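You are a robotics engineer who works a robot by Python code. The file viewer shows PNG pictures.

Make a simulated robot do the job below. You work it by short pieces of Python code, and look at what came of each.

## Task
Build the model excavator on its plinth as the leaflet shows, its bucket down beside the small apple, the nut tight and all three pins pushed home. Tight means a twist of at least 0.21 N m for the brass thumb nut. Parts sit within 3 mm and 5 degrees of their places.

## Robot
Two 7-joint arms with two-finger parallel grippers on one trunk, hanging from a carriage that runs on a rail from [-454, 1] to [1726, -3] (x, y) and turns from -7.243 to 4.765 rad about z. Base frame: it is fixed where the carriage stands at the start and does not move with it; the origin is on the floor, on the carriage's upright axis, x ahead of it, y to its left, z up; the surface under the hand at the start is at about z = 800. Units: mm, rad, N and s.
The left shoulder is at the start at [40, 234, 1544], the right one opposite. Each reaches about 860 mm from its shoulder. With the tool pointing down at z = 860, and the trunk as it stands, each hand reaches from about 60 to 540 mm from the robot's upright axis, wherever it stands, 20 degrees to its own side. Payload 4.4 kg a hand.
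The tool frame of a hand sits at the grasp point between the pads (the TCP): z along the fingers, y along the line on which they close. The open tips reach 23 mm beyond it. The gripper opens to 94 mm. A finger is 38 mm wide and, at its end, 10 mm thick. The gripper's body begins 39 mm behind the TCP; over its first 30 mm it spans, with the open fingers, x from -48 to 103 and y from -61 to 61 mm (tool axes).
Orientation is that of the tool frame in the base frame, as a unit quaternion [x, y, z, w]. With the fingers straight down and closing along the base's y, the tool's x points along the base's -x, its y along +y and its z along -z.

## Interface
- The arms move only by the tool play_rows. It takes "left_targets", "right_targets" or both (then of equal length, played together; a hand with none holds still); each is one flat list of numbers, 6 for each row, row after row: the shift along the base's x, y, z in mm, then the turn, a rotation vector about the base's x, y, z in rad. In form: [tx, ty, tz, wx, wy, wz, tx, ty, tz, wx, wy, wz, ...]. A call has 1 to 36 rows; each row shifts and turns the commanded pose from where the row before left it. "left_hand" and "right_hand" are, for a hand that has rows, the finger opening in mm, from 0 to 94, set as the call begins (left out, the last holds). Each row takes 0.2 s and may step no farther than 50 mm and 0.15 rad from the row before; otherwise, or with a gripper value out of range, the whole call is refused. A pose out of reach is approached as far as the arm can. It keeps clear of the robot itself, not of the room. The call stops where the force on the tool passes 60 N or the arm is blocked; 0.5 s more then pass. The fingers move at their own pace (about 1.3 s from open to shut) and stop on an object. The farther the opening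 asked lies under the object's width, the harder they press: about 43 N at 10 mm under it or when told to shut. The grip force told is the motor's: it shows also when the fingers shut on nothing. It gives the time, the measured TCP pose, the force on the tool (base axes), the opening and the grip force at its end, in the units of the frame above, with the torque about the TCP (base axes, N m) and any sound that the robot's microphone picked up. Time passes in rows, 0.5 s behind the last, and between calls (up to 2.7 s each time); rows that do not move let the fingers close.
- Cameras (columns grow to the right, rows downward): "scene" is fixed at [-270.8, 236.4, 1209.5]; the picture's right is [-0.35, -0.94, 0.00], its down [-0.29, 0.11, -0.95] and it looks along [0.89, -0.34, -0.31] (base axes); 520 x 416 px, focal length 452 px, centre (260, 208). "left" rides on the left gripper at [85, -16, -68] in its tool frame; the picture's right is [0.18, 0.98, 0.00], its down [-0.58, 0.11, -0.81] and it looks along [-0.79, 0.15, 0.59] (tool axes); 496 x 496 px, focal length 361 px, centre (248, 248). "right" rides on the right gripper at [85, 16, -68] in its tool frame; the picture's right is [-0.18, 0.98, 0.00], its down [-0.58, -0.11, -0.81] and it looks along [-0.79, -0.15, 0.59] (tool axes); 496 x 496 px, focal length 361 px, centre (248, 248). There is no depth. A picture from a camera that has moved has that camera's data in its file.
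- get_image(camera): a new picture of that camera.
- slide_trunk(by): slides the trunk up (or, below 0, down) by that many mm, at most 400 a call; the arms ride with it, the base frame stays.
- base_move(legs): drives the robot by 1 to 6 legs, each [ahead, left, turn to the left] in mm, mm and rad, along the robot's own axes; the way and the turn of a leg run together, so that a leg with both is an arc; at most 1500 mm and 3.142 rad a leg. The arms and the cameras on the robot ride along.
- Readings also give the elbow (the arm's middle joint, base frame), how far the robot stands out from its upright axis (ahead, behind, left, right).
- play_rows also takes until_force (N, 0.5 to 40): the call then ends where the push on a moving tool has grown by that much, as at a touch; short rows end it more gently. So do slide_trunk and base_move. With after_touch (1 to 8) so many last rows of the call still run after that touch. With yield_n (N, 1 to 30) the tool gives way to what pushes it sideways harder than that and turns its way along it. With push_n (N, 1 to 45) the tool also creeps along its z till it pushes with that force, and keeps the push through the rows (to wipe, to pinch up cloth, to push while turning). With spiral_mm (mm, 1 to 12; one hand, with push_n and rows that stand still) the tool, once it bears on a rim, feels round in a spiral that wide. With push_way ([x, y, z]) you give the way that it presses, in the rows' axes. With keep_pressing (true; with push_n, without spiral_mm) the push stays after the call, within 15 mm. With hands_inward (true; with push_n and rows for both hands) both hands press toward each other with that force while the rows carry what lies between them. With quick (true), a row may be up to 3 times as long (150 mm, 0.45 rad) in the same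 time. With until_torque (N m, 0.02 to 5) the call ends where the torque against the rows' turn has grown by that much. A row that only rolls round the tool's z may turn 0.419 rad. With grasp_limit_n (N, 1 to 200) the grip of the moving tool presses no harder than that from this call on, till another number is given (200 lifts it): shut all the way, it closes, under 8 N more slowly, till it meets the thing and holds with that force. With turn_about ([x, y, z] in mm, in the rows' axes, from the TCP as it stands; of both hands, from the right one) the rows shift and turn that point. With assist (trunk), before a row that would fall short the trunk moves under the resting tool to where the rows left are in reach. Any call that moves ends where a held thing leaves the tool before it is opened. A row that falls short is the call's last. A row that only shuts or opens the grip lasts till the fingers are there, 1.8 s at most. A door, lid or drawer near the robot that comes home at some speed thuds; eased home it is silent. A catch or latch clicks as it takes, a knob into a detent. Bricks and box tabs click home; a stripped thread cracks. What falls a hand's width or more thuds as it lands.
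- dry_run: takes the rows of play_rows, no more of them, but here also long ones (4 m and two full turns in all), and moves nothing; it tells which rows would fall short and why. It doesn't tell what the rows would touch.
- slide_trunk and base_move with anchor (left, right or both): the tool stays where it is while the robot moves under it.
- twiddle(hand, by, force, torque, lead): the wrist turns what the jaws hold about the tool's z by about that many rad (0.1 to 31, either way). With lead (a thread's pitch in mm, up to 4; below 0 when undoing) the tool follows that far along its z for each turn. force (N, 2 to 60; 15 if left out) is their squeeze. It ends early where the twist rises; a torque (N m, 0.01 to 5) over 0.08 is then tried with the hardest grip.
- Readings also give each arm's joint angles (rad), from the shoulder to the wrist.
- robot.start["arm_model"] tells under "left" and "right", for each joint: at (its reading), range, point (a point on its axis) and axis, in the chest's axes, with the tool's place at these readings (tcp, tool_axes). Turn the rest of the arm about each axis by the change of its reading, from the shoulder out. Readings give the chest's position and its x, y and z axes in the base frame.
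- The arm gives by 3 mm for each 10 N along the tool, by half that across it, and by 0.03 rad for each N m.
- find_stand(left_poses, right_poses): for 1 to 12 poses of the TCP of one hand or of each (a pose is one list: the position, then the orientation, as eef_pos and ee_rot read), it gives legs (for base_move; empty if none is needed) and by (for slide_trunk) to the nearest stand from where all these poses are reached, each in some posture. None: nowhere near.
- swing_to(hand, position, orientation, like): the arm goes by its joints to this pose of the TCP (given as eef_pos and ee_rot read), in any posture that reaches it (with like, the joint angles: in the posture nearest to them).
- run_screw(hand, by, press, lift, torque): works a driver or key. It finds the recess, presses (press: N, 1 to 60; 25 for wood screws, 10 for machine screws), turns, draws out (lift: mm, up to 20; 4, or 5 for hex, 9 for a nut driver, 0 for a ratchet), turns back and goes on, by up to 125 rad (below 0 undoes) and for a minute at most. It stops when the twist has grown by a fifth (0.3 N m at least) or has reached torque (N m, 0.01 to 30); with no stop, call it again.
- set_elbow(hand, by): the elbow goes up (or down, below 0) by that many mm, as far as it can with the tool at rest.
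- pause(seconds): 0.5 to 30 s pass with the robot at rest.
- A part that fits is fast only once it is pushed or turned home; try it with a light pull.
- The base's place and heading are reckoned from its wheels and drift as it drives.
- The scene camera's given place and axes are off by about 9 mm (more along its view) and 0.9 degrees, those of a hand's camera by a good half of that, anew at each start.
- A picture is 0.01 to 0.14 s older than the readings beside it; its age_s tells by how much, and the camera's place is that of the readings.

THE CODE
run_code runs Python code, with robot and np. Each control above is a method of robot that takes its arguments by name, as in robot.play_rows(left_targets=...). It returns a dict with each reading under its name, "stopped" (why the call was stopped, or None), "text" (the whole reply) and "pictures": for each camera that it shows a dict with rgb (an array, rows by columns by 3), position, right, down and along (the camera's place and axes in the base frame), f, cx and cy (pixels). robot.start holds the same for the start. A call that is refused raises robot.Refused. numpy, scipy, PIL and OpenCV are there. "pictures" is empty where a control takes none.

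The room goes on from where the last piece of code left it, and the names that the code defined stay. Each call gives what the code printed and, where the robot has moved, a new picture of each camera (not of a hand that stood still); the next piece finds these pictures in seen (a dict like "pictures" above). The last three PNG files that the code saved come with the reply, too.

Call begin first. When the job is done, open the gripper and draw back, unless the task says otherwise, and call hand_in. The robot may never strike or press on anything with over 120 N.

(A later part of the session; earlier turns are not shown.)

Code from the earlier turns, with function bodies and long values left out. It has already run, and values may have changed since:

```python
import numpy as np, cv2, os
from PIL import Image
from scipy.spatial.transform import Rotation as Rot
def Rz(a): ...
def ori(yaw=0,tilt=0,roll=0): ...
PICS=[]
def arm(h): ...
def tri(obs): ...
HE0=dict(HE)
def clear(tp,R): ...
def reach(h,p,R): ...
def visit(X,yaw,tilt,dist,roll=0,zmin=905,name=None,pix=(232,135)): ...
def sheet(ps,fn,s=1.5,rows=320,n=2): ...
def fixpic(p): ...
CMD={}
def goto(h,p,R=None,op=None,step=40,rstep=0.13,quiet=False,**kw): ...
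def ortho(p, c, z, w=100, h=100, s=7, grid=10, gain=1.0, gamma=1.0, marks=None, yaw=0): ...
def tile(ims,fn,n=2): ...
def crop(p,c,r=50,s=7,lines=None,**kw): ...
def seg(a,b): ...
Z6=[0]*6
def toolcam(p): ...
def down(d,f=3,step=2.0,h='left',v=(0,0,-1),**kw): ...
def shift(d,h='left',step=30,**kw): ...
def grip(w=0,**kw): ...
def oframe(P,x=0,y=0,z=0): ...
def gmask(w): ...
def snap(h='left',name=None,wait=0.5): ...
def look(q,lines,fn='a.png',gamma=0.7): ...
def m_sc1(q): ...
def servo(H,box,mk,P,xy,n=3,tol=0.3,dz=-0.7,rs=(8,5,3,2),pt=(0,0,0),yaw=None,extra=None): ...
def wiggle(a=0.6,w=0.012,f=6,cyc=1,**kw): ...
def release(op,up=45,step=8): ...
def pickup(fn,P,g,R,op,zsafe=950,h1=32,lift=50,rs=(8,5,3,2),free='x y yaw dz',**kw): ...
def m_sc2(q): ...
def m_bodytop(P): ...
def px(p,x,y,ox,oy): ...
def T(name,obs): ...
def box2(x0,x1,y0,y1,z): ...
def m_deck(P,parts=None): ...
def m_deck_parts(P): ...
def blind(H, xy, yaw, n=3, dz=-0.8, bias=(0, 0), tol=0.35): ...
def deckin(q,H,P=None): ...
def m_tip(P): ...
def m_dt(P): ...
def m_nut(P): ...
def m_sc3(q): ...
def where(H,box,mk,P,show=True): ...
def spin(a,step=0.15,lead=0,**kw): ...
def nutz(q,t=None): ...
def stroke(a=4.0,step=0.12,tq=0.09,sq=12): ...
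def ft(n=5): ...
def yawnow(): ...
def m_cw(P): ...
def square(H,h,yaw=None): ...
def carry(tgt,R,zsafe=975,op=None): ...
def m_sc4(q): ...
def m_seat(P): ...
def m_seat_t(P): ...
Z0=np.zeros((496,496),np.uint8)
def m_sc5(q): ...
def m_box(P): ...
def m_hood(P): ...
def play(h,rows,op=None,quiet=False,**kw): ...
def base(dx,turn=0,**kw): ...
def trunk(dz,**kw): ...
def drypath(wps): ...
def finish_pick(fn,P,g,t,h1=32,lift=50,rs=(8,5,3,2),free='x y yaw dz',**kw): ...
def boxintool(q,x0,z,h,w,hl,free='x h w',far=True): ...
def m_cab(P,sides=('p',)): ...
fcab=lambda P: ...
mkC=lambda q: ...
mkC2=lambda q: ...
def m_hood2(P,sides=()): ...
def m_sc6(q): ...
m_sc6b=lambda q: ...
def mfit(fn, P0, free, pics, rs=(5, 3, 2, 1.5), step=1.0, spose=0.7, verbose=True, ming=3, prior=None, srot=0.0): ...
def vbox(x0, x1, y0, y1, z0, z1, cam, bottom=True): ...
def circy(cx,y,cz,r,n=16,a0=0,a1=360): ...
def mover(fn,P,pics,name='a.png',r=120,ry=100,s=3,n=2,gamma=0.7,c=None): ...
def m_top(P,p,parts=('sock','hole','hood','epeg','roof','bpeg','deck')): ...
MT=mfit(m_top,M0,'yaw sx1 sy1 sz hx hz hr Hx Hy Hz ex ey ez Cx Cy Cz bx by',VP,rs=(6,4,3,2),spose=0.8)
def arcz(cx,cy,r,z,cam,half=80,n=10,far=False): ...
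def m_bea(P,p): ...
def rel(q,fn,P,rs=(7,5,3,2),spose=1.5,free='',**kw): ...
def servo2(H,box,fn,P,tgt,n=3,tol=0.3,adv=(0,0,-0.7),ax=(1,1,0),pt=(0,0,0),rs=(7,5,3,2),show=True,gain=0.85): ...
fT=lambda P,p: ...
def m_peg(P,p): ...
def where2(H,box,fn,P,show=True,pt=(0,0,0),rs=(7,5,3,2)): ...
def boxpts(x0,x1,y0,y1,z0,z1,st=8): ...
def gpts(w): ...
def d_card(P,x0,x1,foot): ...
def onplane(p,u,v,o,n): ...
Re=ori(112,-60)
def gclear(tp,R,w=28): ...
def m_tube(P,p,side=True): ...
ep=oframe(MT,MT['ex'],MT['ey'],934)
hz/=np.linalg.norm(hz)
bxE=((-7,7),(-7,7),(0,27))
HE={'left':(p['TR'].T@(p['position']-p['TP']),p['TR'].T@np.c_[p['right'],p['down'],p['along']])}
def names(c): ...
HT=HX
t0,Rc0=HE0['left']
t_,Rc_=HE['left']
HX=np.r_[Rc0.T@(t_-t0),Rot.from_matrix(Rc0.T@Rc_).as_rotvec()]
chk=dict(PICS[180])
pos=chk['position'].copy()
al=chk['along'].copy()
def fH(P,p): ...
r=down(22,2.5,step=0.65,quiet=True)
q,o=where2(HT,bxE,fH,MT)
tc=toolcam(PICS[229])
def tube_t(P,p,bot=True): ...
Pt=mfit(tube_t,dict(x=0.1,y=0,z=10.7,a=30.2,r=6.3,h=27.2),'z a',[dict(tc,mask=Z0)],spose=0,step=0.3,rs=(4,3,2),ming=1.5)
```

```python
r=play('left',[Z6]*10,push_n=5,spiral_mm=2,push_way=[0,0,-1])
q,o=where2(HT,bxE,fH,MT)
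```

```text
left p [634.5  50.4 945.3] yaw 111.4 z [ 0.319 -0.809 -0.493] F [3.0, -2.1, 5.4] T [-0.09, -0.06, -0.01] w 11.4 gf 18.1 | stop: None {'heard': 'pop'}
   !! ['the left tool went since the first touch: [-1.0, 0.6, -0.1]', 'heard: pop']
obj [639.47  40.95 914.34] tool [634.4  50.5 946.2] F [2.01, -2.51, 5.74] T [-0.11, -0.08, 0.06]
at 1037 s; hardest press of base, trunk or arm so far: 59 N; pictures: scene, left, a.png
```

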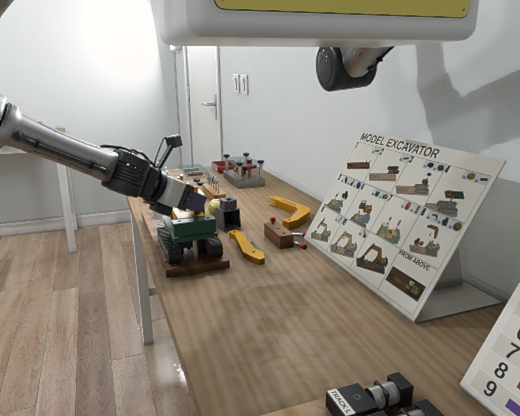

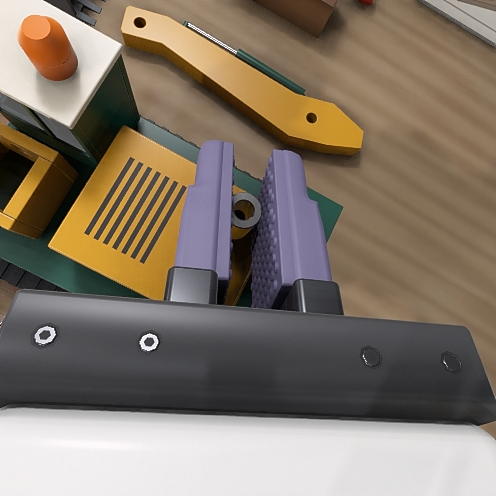

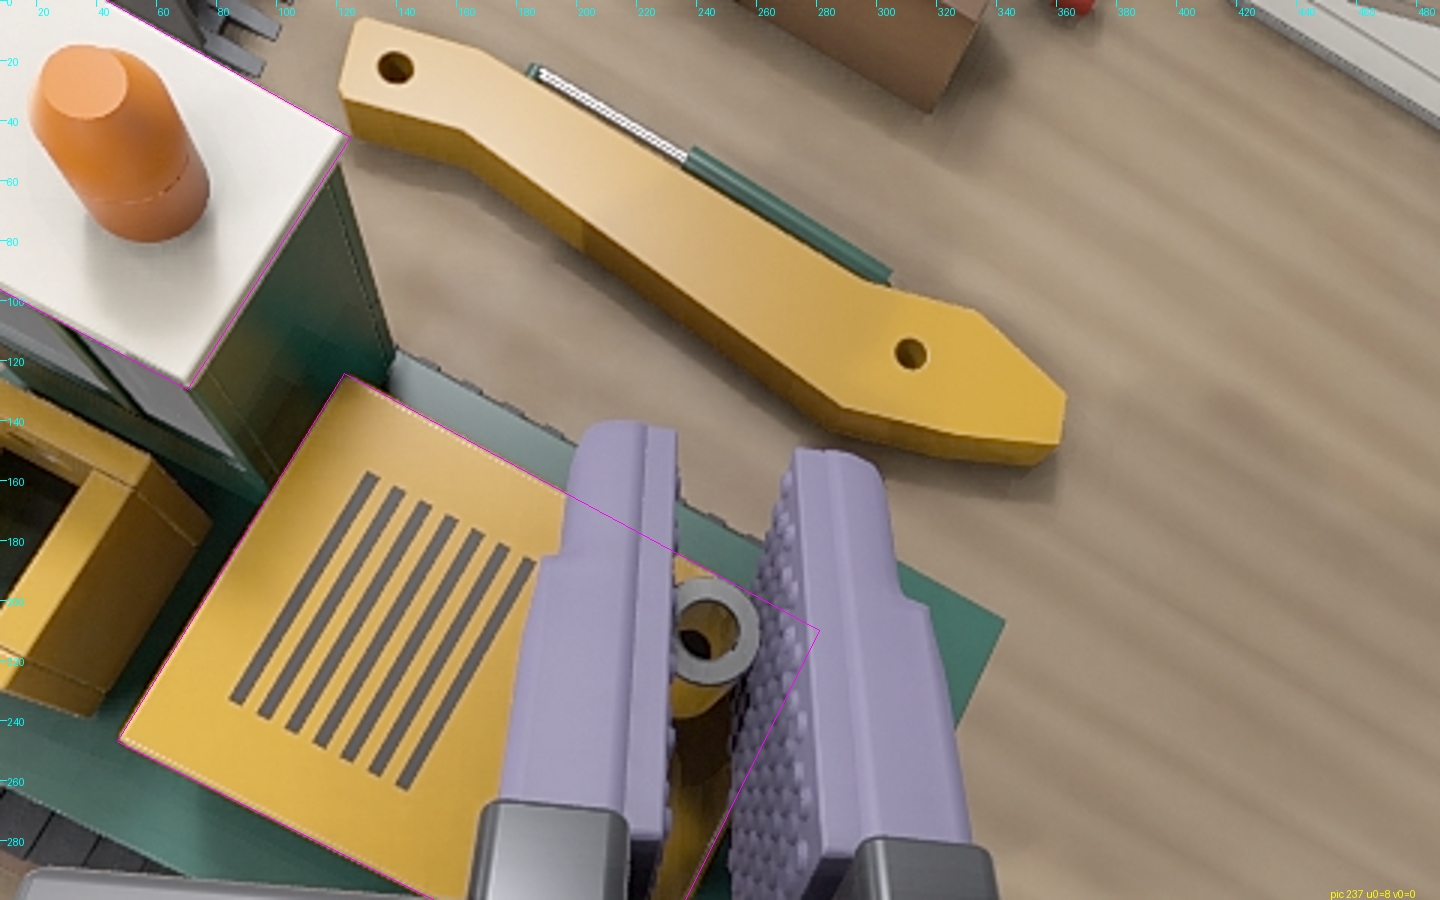

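```python
shift([0.3,-0.3,0.5],quiet=True)
grip(34,quiet=True)
shift(-Re[:,2]*35+[0,0,5],step=6,quiet=True)
shift([0,10,55],step=15,quiet=True); arm('left')
c=CMD['left'][0]; print(c)
wp=[(np.array([610,90,1040.]),ori(-195,-40)),(np.array([610,90,1040.]),ori(-140,-15)),(np.array([620,90,1030.]),ori(-90,10))]
if drypath(wp):
    for p_,R_ in wp: goto('left',p_,R_,op=80,quiet=True)
    p5=visit(oframe(MT,-10,-15,925),-90,38,200,zmin=925)
    look(p5,None)
```

```text
left q [1.189, 0.82, -2.007, 1.984, -0.457, -0.171, -1.611] elbow [493.8, 488.7, 1277.8] out [697.0, 94.0, 567.0, 319.0] base [202.0, 3.5, -0.003] chest [201.5, -0.8, 1392.0]
[ 623.445   88.204 1023.3  ]
12 rows: every row is in reach
pic 238 [670.244  40.035 925.   ] -90 38 {'leaf': 353, 'wall': 547, 'z': 946} q [0.737, 0.702, -1.21, 1.667, 1.454, -0.929, -0.878]
at 1051 s; hardest press of base, trunk or arm so far: 59 N; pictures: scene, left, a.png
```

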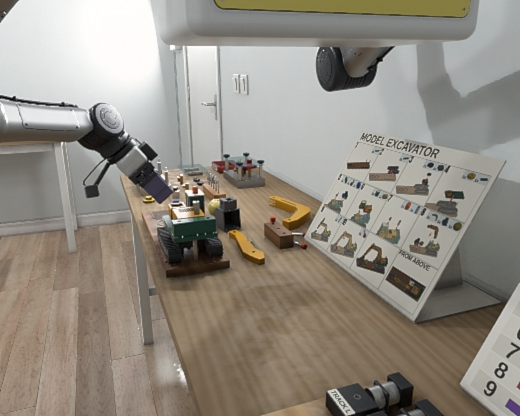

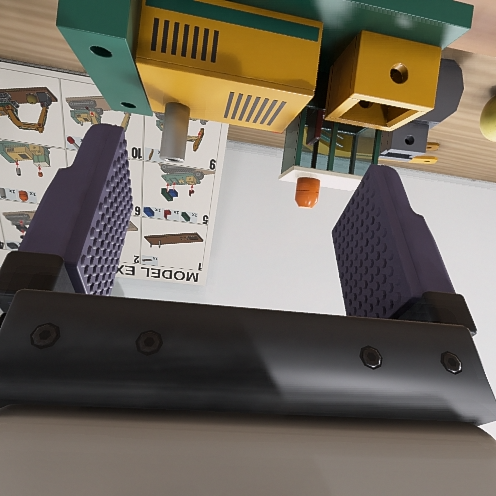

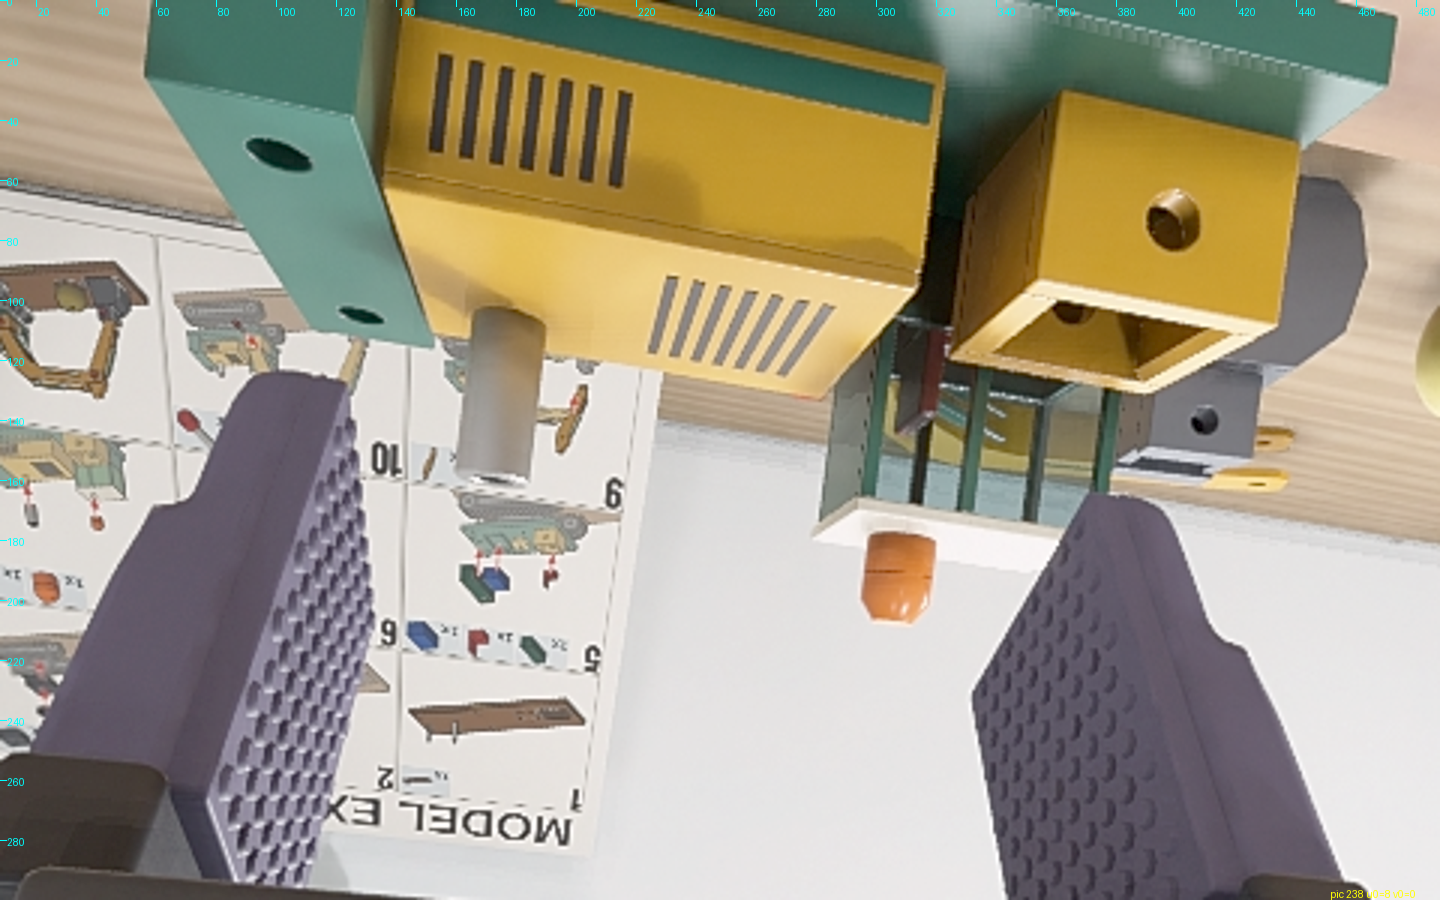

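```python
goto('left',[600,90,1050],ori(-90,0),op=94,quiet=True)
trunk(30)
base(230)
goto('left',[820,-60,1050],ori(-90,0),quiet=True)
s1=visit(np.array([830,-250,810]),-90,-15,330,zmin=930,pix=(240,110))
s2=visit(np.array([830,-250,810]),-90,0,280,zmin=900,pix=(240,110))
s3=visit(np.array([830,-80,830]),-90,-10,280,zmin=965,pix=(240,110))
sheet([s1,s2,s3],'a.png')
```

```text
left p [ 597.7   91.9 1077.8] yaw -89.5 z [-0.001 -0.01  -1.   ] F [0.3, 0.5, -1.0] T [-0.04, 0.04, 0.01] w 94.0 gf 0.1 | stop: None 
left q [0.998, 0.576, -1.442, 2.028, 1.065, -1.597, -0.15] elbow [521.0, 410.3, 1244.6] out [697.0, 94.0, 480.0, 319.0] base [202.0, 3.5, -0.003] chest [200.5, -0.8, 1420.2]
left p [ 829.    91.7 1079. ] yaw -89.5 z [-0.003 -0.011 -1.   ] F [0.5, 0.6, 0.3] T [0.01, -0.03, 0.0] w 94.0 gf 0.1 | stop: None 
left q [0.998, 0.576, -1.44, 2.028, 1.065, -1.599, -0.15] elbow [749.1, 412.7, 1245.7] out [697.0, 94.0, 480.0, 319.0] base [432.6, -0.7, 0.004] chest [430.6, -1.1, 1419.6]
['hardest press of base, trunk or arm so far: 59 N']
  DRY left hand would fall short: row 4, 5 (row 4: the arm would meet the other arm; short by 33.0 mm and 0.052 rad; no clear posture reaches the last pose from here; it does with the tool turned by [-0.524, 0.0, 0.0] rad about the base axes; with assist the robot looks for a place from which the rows are in reach)
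pic 239 [ 830 -250  810] -90 0 {'leaf': 86, 'wall': 209, 'z': 950} q [0.883, -0.215, -1.559, 1.161, 0.888, -1.456, -0.159]
pic 240 [830 -80 830] -90 -10 {'leaf': 217, 'wall': 313, 'z': 975} q [0.948, 0.113, -1.583, 1.595, 0.935, -1.682, -0.065]
at 1061 s; hardest press of base, trunk or arm so far: 59 N; pictures: scene, right, left, a.png
```

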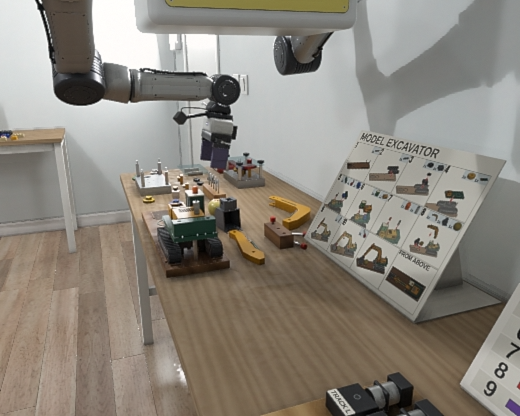

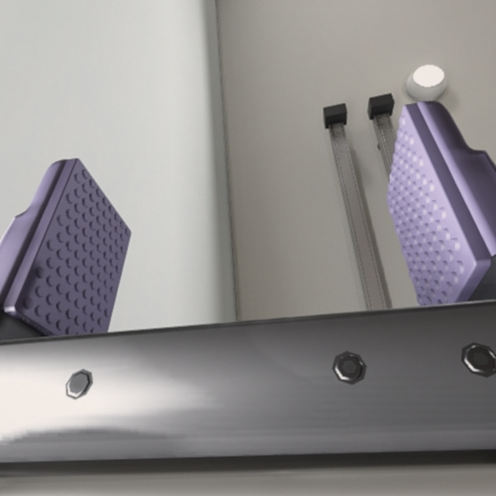

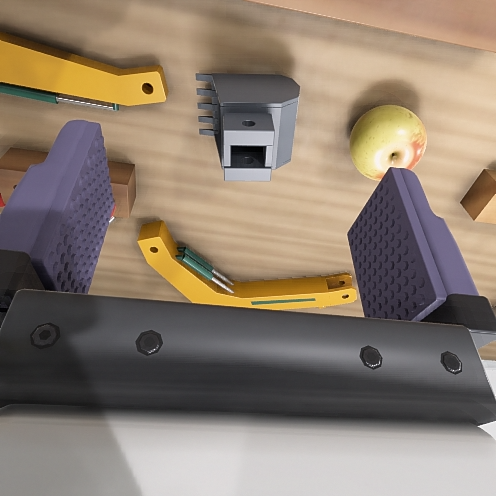

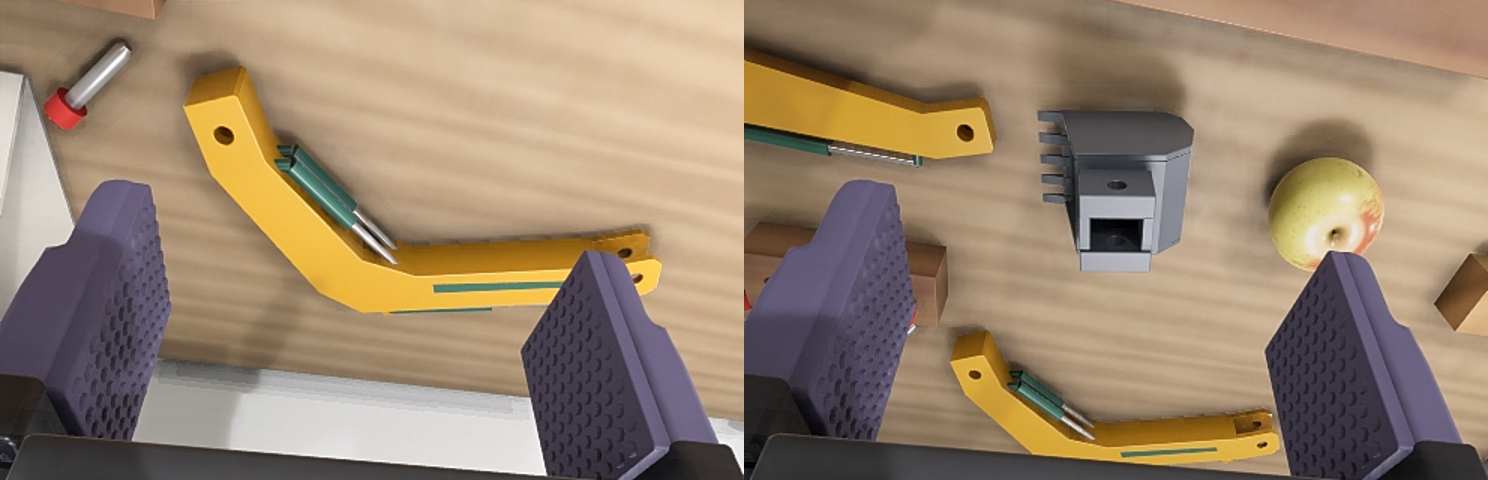

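```python
s4=visit(np.array([790,-260,820]),-90,-10,210,zmin=880,pix=(240,120))
s5=visit(np.array([880,-290,820]),-90,-10,210,zmin=880,pix=(240,120))
s6=visit(np.array([830,-280,820]),-150,-5,240,zmin=880,pix=(240,120))
s7=visit(np.array([820,-280,820]),-30,-10,240,zmin=880,pix=(240,120))
sheet([s4,s5,s6,s7],'a.png')
```

```text
DRY left hand would fall short: row 5, 6 (row 5: joint 2 at its end (1 is at the shoulder); short by 11.0 mm and 0.0 rad; no clear posture reaches the last pose from here; it does with the tool turned by [-0.367, -0.367, -0.07] rad about the base axes; with assist the robot looks for a place from which the rows are in reach)
  DRY left hand would fall short: row 5, 6, 7 (row 5: joint 2 at its end (1 is at the shoulder); short by 20.0 mm and 0.0 rad; no clear posture reaches the last pose from here; with assist the robot looks for a place from which the rows are in reach)
  DRY left hand would fall short: row 8, 9 (row 8: joint 2 at its end (1 is at the shoulder); short by 13.0 mm and 0.052 rad; no clear posture reaches the last pose from here; it does with the tool turned by [-0.454, -0.262, -0.052] rad about the base axes; with assist the robot looks for a place from which the rows are in reach)
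  DRY left hand would fall short: row 8, 9 (row 8: joint 2 at its end (1 is at the shoulder); short by 26.0 mm and 0.122 rad; no clear posture reaches the last pose from here; it does with the tool turned by [-0.262, -0.454, 0.0] rad about the base axes; with assist the robot looks for a place from which the rows are in reach)
Traceback (most recent call last):
  File "code162", line 5, in <module>
    sheet([s4,s5,s6,s7],'a.png')
    ~~~~~^^^^^^^^^^^^^^^^^^^^^^^
  File "code18", line 39, in sheet
    Image.fromarray(np.vstack([np.hstack(ims[i:i+n]) for i in range(0,len(ims),n)])).save(fn)
                    ~~~~~~~~~^^^^^^^^^^^^^^^^^^^^^^^^^^^^^^^^^^^^^^^^^^^^^^^^^^^^^^
ValueError: need at least one array to concatenate
at 1061 s; hardest press of base, trunk or arm so far: 59 N; pictures: scene
```

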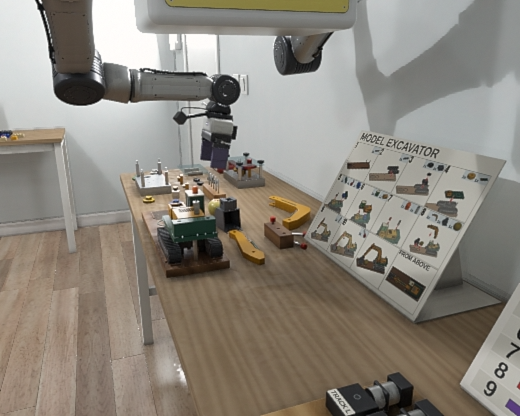

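```python
goto('left',[760,-80,1080],ori(-90,0),quiet=True)
base(170); trunk(-60)
goto('left',[860,-150,990],ori(-90,0),quiet=True)
s4=visit(np.array([790,-260,820]),-90,-10,210,zmin=880,pix=(240,120))
s5=visit(np.array([880,-290,820]),-90,-10,210,zmin=880,pix=(240,120))
s6=visit(np.array([830,-280,820]),-150,-5,240,zmin=880,pix=(240,120))
s7=visit(np.array([820,-280,820]),-30,-10,240,zmin=880,pix=(240,120))
sheet([s2,s4,s5,s6,s7],'a.png')
```

```text
left p [ 926.4  -78.9 1080.5] yaw -90.0 z [ 0.003  0.006 -1.   ] F [-1.0, 0.4, -0.1] T [-0.01, -0.02, -0.01] w 94.0 gf 0.1 | stop: None 
left q [0.953, 0.113, -1.51, 1.901, 0.977, -1.749, 0.147] elbow [948.6, 241.5, 1204.1] out [696.0, 94.0, 308.0, 319.0] base [602.3, -1.9, -0.001] chest [599.7, -0.9, 1419.7]
['hardest press of base, trunk or arm so far: 59 N']
left p [ 927.1  -80.1 1020.9] yaw -90.0 z [ 0.003  0.006 -1.   ] F [-0.2, -0.6, -0.1] T [-0.01, 0.0, -0.01] w 94.0 gf 0.1 | stop: None 
left q [0.953, 0.113, -1.51, 1.901, 0.977, -1.751, 0.147] elbow [947.0, 243.3, 1140.6] out [697.0, 94.0, 308.0, 319.0] base [602.8, -1.9, -0.001] chest [601.1, -1.3, 1359.2]
  DRY left hand would fall short: row 3, 4 (row 3: the arm would meet the robot's body; short by 4.0 mm and 0.0 rad; no clear posture reaches the last pose from here; it does with the tool turned by [-0.262, 0.0, 0.0] rad about the base axes; with assist the robot looks for a place from which the rows are in reach)
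  DRY left hand would fall short: row 3, 4 (row 3: the arm would meet the robot's body; short by 9.0 mm and 0.017 rad; no clear posture reaches the last pose from here; it does with the tool turned by [-0.367, -0.367, -0.07] rad about the base axes; with assist the robot looks for a place from which the rows are in reach)
  DRY left hand would fall short: row 9 (row 9: the arm would meet the robot's body; short by 5.0 mm and 0.052 rad; no clear posture reaches the last pose from here; it does with the tool turned by [-0.227, -0.122, -0.017] rad about the base axes; with assist the robot looks for a place from which the rows are in reach)
  DRY left hand would fall short: row 8, 9 (row 8: the arm would meet the robot's body; short by 15.0 mm and 0.105 rad; no clear posture reaches the last pose from here; it does with the tool turned by [-0.227, 0.122, 0.052] rad about the base axes; with assist the robot looks for a place from which the rows are in reach)
at 1066 s; hardest press of base, trunk or arm so far: 59 N; pictures: scene, right, left, a.png
```

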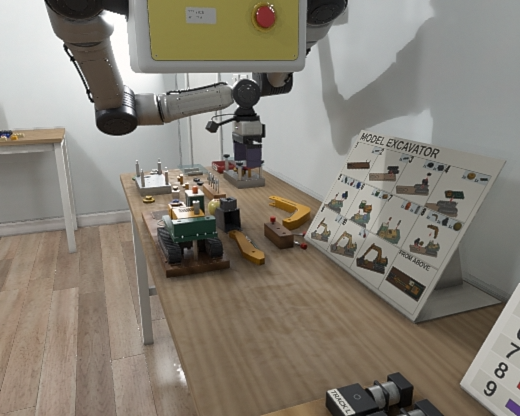

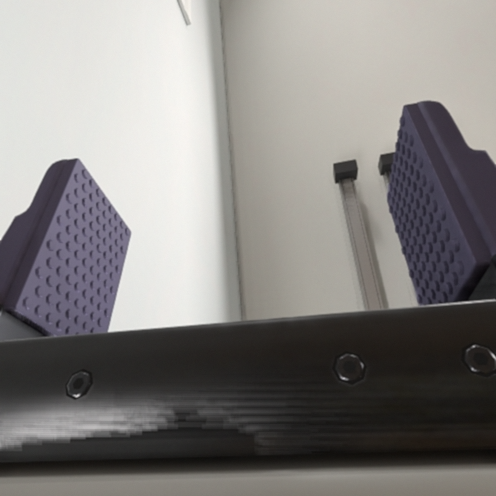

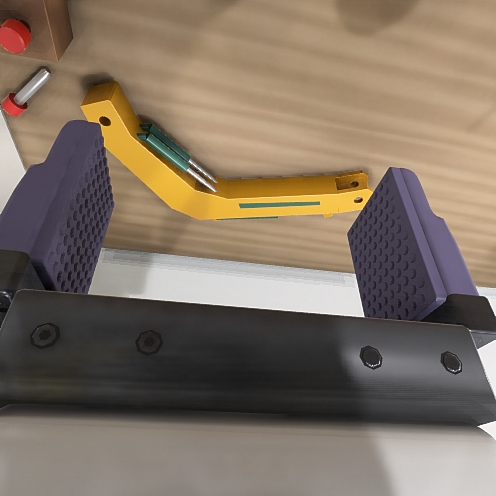

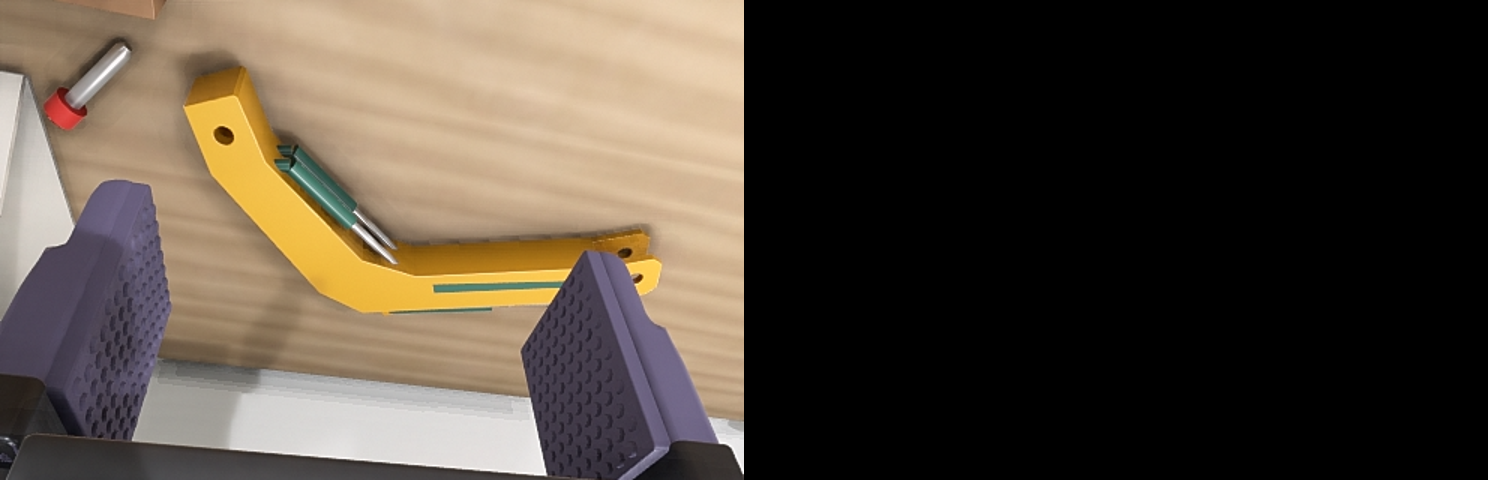

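```python
s4=snap()
goto('left',[800,-190,950],ori(-90,0),quiet=True); s5=snap()
if reach('left',np.array([900,-220,950.]),ori(-90,0)): goto('left',[900,-220,950],ori(-90,0),quiet=True)
s6=snap()
X=tri([(s2,149.3,90),(s4,104.5,121),(s3,154,249.5)]); print(X)
tile([ortho(p,(840,-275),825,w=240,h=170,s=3.1) for p in (s2,s4,s5,s6)],'a.png')
sheet([s5,s6],'b.png')
```

```text
(array([ 768.487, -235.339,  823.363]), [0.5, 1.1, 0.7])
at 1070 s; hardest press of base, trunk or arm so far: 59 N; pictures: scene, left, a.png, b.png
```

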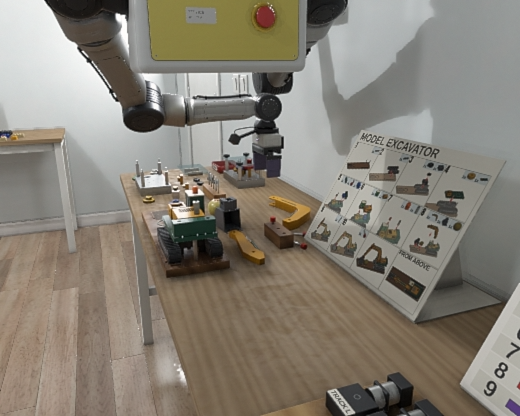

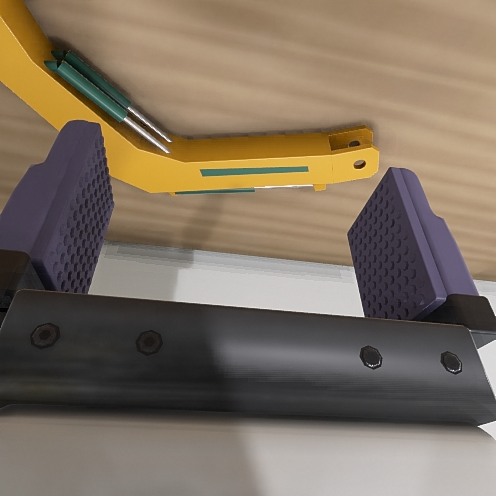

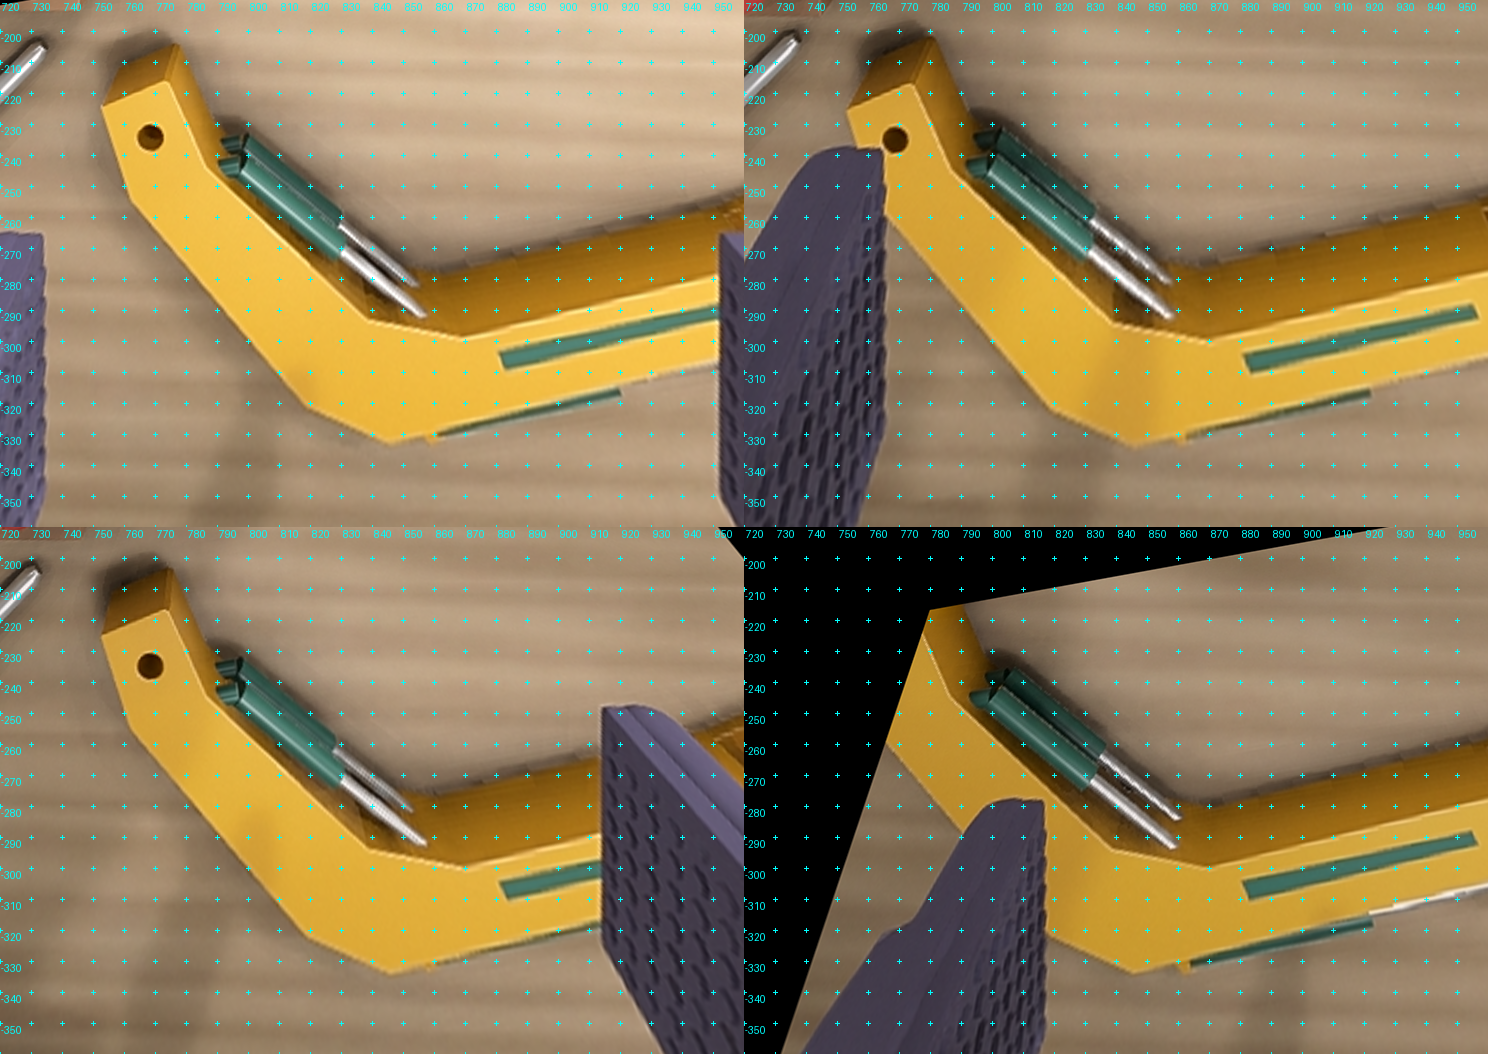

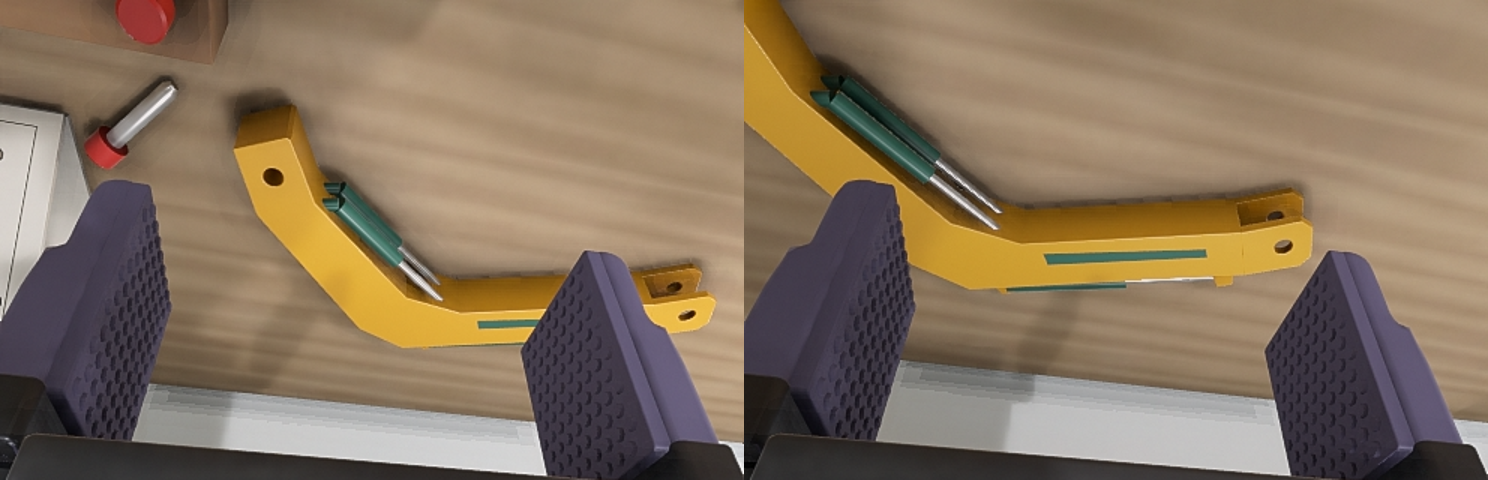

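```python
Image.fromarray(ortho(s6,(960,-285),824.5,w=110,h=80,s=10)).save('b.png')
fw=np.array([0.935,0.354]); upv=np.array([0.354,-0.935]); o2=np.array([763.2,-219.7])
tb=lambda x,y:(float((np.array([x,y])-o2)@fw),float((np.array([x,y])-o2)@upv))
V=[(752.5,-224),(774,-215.5),(787,-244),(839,-293),(869,-299),(965,-276.5),(975,-298),(845,-333),(819,-321),(762,-255)]
print([np.round(tb(*v),1).tolist() for v in V],tb(768.4,-234.7))
Rf=ori(-69.3,10); gf=np.r_[o2+upv*6,827]
print(gf)
drypath([(gf+[0,0,80],Rf),(gf,Rf),(gf+[20,75,3],ori(-59,10))])
R_=ori(24); g_=np.array([925,-215,826.]); drypath([(g_+[0,0,90],ori(-40)),(g_+[0,0,80],R_),(g_,R_)])
R_=ori(24-180); drypath([(g_+[0,0,80],R_),(g_,R_)])
```

```text
[[-11.5, 0.2], [11.6, -0.1], [13.7, 31.1], [44.9, 95.4], [70.9, 111.6], [168.6, 124.5], [170.3, 148.2], [36.4, 134.9], [16.3, 114.5], [-13.6, 32.6]] (-0.44800000000006357, 15.865799999999977)
[ 765.324 -225.31   827.   ]
7 rows: every row is in reach
9 rows: every row is in reach
6 rows: every row is in reach
at 1070 s; hardest press of base, trunk or arm so far: 59 N; pictures: scene, b.png
```

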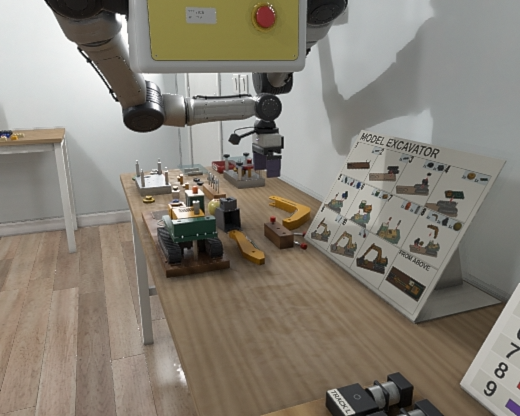

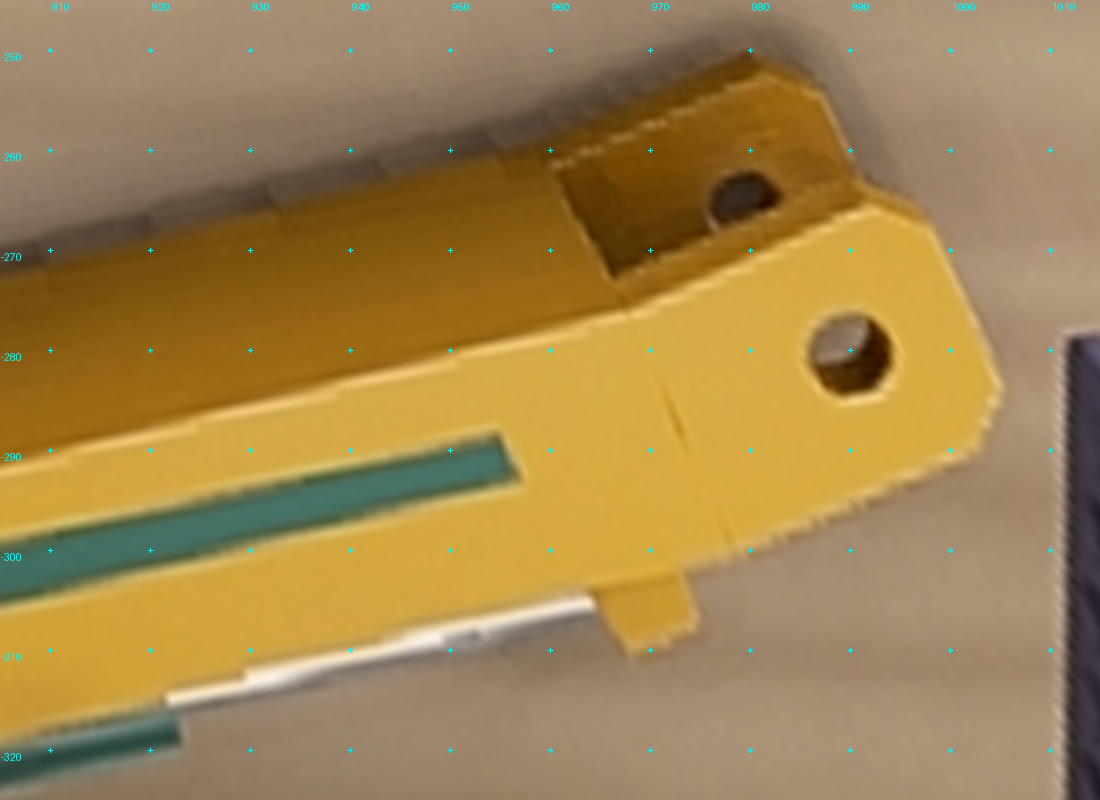

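```python
def ppose(P): return Rot.from_rotvec(np.radians([P.get('rx',0),P.get('ry',0),P.get('rz',0)])).as_matrix()@P['R0'],np.array([P['x'],P['y'],P['z']],float)
def pplace(s,P):
    R,t=ppose(P); return np.array(s)@R.T+t
def verts(P): return np.array([[P['u%d'%i],P['v%d'%i]] for i in range(P['n'])])
def prism(P,p,edges=None,far=()):
    V=verts(P); n=len(V); s=[]
    for i in (range(n) if edges is None else edges):
        a,b=V[i],V[(i+1)%n]; s+=seg((a[0],0,a[1]),(b[0],0,b[1]))
    for i in far:
        a,b=V[i],V[(i+1)%n]; s+=seg((a[0],-P['T'],a[1]),(b[0],-P['T'],b[1]))
    return s
BV=[(-11.5,0),(11.5,0),(13.7,31.5),(44.9,95.4),(70.9,111.6),tb(968,-276),tb(991.5,-265),tb(998,-268),tb(1005,-284),tb(1002,-290),tb(978.5,-300.5),(36.4,134.9),(16.3,114.5),(-13.7,31.5)]
BM=dict(n=len(BV),x=763.2,y=-219.7,z=824.5,rz=0,R0=np.array([[0.935,0,0.354],[0.354,0,-0.935],[0,1,0]])/np.array([np.hypot(.935,.354),1,np.hypot(.935,.354)]),T=24,h1u=0,h1v=15.8,hr=4.2)
for i,(u,v) in enumerate(BV): BM['u%d'%i]=u; BM['v%d'%i]=v
BM['h2u'],BM['h2v']=tb(990,-280.7)
for k,xy in zip('abcd',[(881,-302.5),(955,-288.3),(957,-293.3),(882.5,-308.5)]): BM['s%su'%k],BM['s%sv'%k]=tb(*xy)
def m_boom(P,p,far=(),edges=None):
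    s=prism(P,p,edges,far)+circy(P['h1u'],0,P['h1v'],P['hr'])+circy(P['h2u'],0,P['h2v'],P['hr'])
    St=[(P['s%su'%k],0,P['s%sv'%k]) for k in 'abcd']
    for i in range(4): s+=seg(St[i],St[(i+1)%4])
    return pplace(s,P)
fr='x y z rz h1u h1v h2u h2v hr '+' '.join('u%d v%d'%(i,i) for i in range(2,14))+' u0 u1 '+' '.join('s%su s%sv'%(k,k) for k in 'abcd')
BP=[s2,s4,s5,s6]
BM1=mfit(lambda P,p:m_boom(P,p),BM,fr,BP,rs=(4,3,2,1.5),spose=0.7,prior={'h1u':(0,0.01)})
mover(m_boom,BM1,BP,r=200,ry=110,s=1.85)
V=verts(BM1); print(V.round(2)); print('foot sides',np.degrees(np.arctan2(V[2,0]-V[1,0],V[2,1]-V[1,1])),np.degrees(np.arctan2(V[13,0]-V[0,0],V[13,1]-V[0,1])))
print('upper faces',np.degrees(np.arctan2(*(V[5]-V[4])[::-1])),np.degrees(np.arctan2(*(V[10]-V[11])[::-1])),'fork',np.degrees(np.arctan2(*(V[6]-V[5])[::-1])),np.degrees(np.arctan2(*(V[9]-V[10])[::-1])))
```

```text
x=762.74(0.61) y=-220.86(0.97) z=825.05(1.59) rz=2.15(0.28) h1u=0.00(0.01) h1v=15.27(0.12) h2u=186.29(1.50) h2v=142.59(1.38) hr=4.13(0.04) u2=13.14(0.14) v2=31.02(0.29) u3=41.81(0.51) v3=96.33(0.74) u4=68.11(0.73) v4=114.04(0.90) u5=167.86(1.51) v5=129.84(1.26) u6=193.59(1.54) v6=129.34(1.34) u7=198.87(1.57) v7=134.33(1.40) u8=199.46(1.61) v8=151.19(1.52) u9=194.29(1.63) v9=156.61(1.49) u10=162.77(1.76) v10=156.60(1.40) u11=32.36(0.66) v11=136.29(1.01) u12=12.32(0.51) v12=114.72(0.87) u13=-13.83(0.15) v13=31.27(0.32) u0=-11.01(0.13) u1=12.45(0.14) sau=76.18(0.78) sav=122.44(0.97) sbu=150.85(1.27) sbv=136.42(1.24) scu=151.20(1.28) scv=141.22(1.27) sdu=76.30(0.81) sdv=129.16(1.01) | n [695, 747, 592, 690] rms 0.15 off [[-0.1, 0.4, -0.3], [0.2, -0.3, -0.0], [-0.1, 0.3, 0.5], [-0.0, -0.4, -0.1]]
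[[-11.01   0.  ]
 [ 12.45   0.  ]
 [ 13.14  31.02]
 [ 41.81  96.33]
 [ 68.11 114.04]
 [167.86 129.84]
 [193.59 129.34]
 [198.87 134.33]
 [199.46 151.19]
 [194.29 156.61]
 [162.77 156.6 ]
 [ 32.36 136.29]
 [ 12.32 114.72]
 [-13.83  31.27]]
foot sides 1.283928895252931 -5.148177357728313
upper faces 9.000820805589937 8.850832128043578 fork -1.1139732882329985 0.026536251508722387
at 1070 s; hardest press of base, trunk or arm so far: 59 N; pictures: a.png
```

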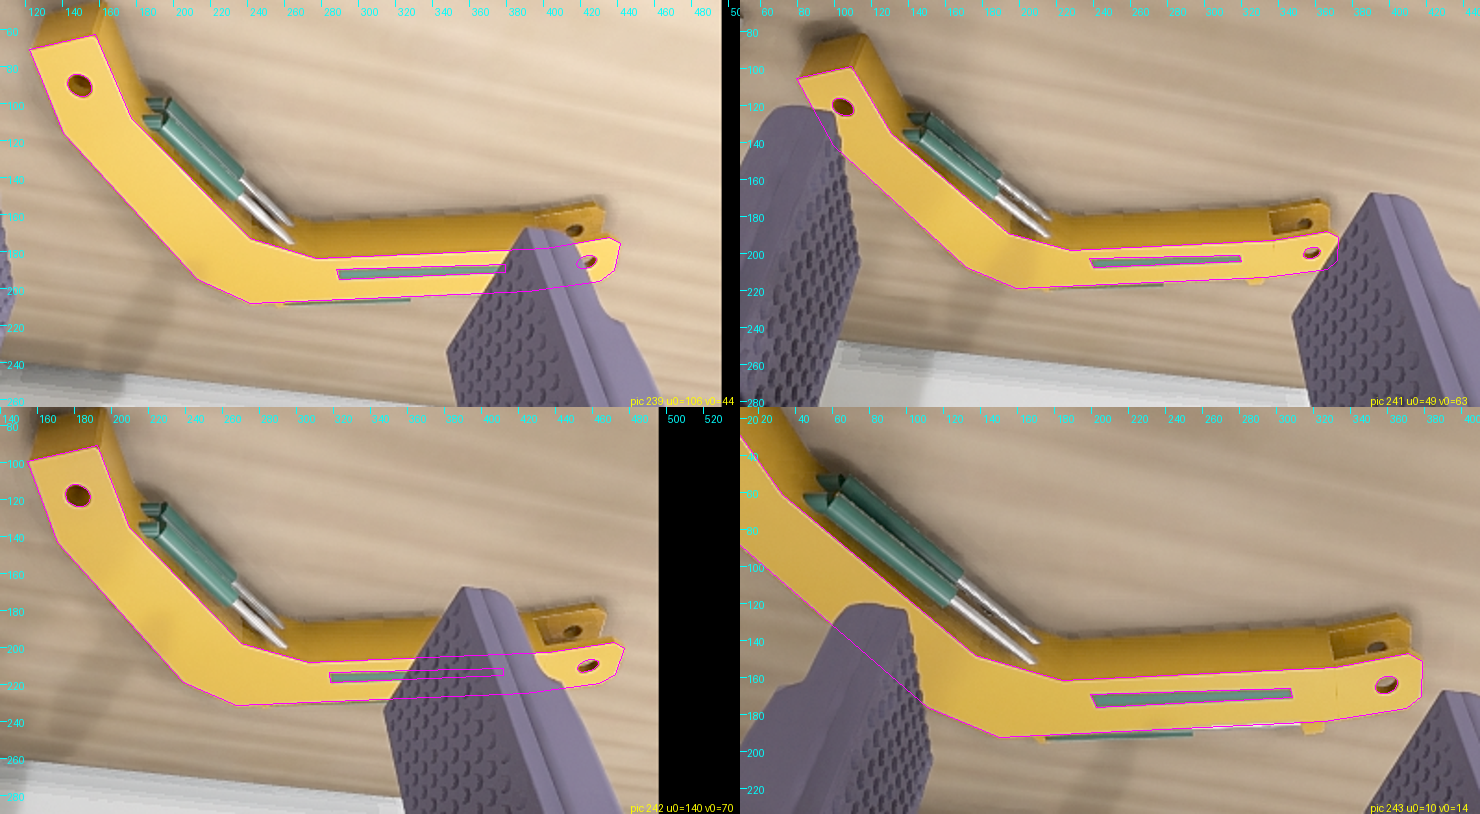

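```python
ims=[]
for i in (187,207,236,231):
    p=PICS[i]
    t,Q=rel(p,lambda P,p:m_top(P,p,('sock',)),MT)
    p2=dict(p); p2['position']=p['position']-Q['_off'][0]
    c=oframe(MT,54,11,0)
    print(i,Rz(-MT['yaw'])@(p2['position']-[MT['x'],MT['y'],0]))
    for z in (882.6,909.9): ims.append(ortho(p2,c,z,w=50,h=50,s=7.4,grid=5,gamma=0.6,yaw=MT['yaw']))
tile(ims,'a.png',4)
```

```text
187 [  32.617   60.06  1011.706]
207 [ -11.559   97.304 1055.851]
236 [ -36.517   18.212 1070.863]
231 [ -41.142   28.733 1078.703]
at 1070 s; hardest press of base, trunk or arm so far: 59 N; pictures: a.png
```

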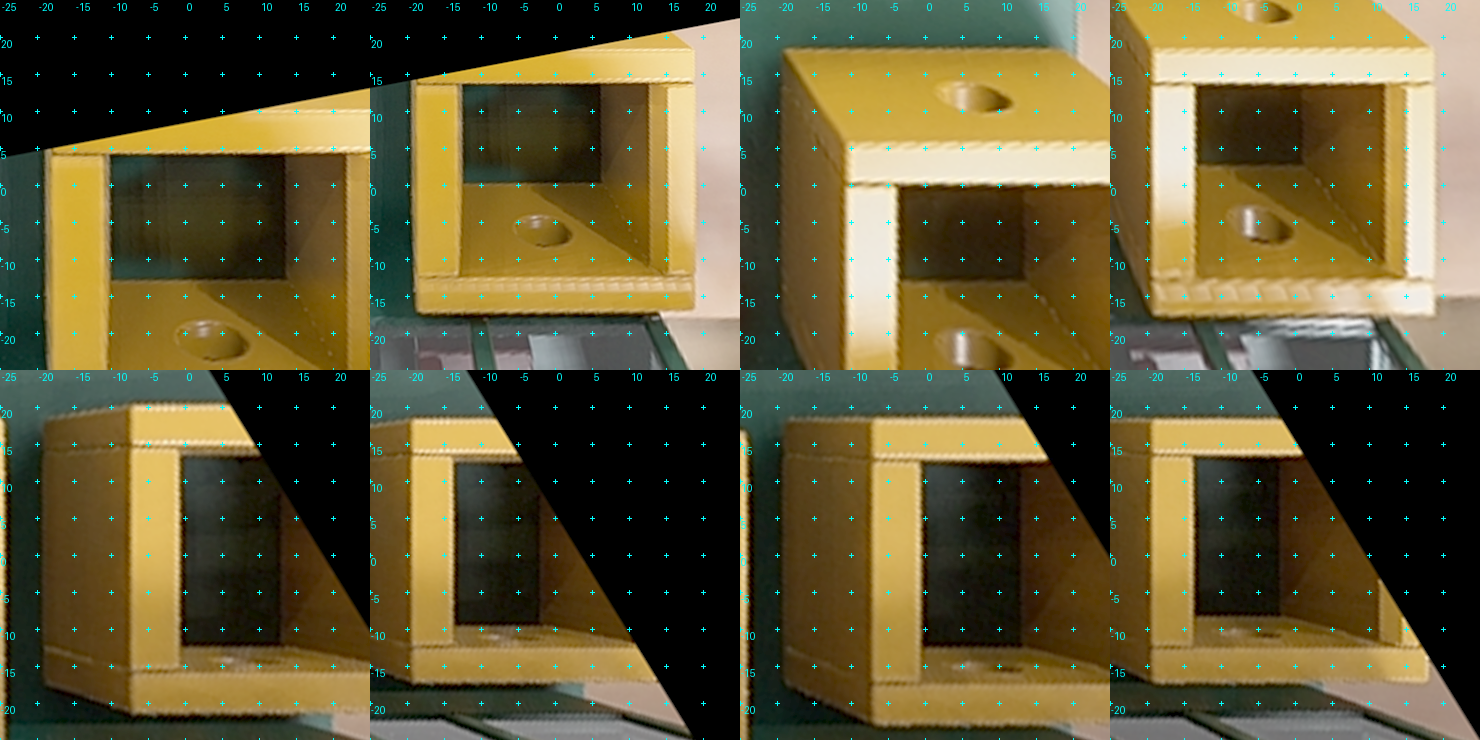

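```python
Rb_,tb_=ppose(BM1); print(Rb_,tb_)
yawb=np.degrees(np.arctan2(Rb_[1,0],Rb_[0,0])); print(yawb)
Rf=ori(yawb-2-90,10); gf=tb_+Rb_@[0.3,0,10]; gf[2]=828.5; gf-=Rf[:,2]*[1,1,0]*10; print(gf,clear(gf,Rf))
goto('left',[800,-200,950],op=42,quiet=True)
goto('left',gf+[0,0,90],Rf,quiet=True)
goto('left',gf+[0,0,35],Rf,step=12,quiet=True)
q=snap(); t,Q=rel(q,m_boom,BM1); print(t-gf); look(q,m_boom(Q,q)+Q['_off'][0])
```

```text
[[ 0.921  0.     0.389]
 [ 0.389  0.    -0.921]
 [ 0.     1.     0.   ]] [ 762.743 -220.861  825.048]
22.89150479538815
[ 766.29  -228.334  828.5  ] {'leaf': 28, 'wall': 171, 'z': 803}
[ 0.969  1.169 35.755]
at 1074 s; hardest press of base, trunk or arm so far: 59 N; pictures: scene, left, a.png
```

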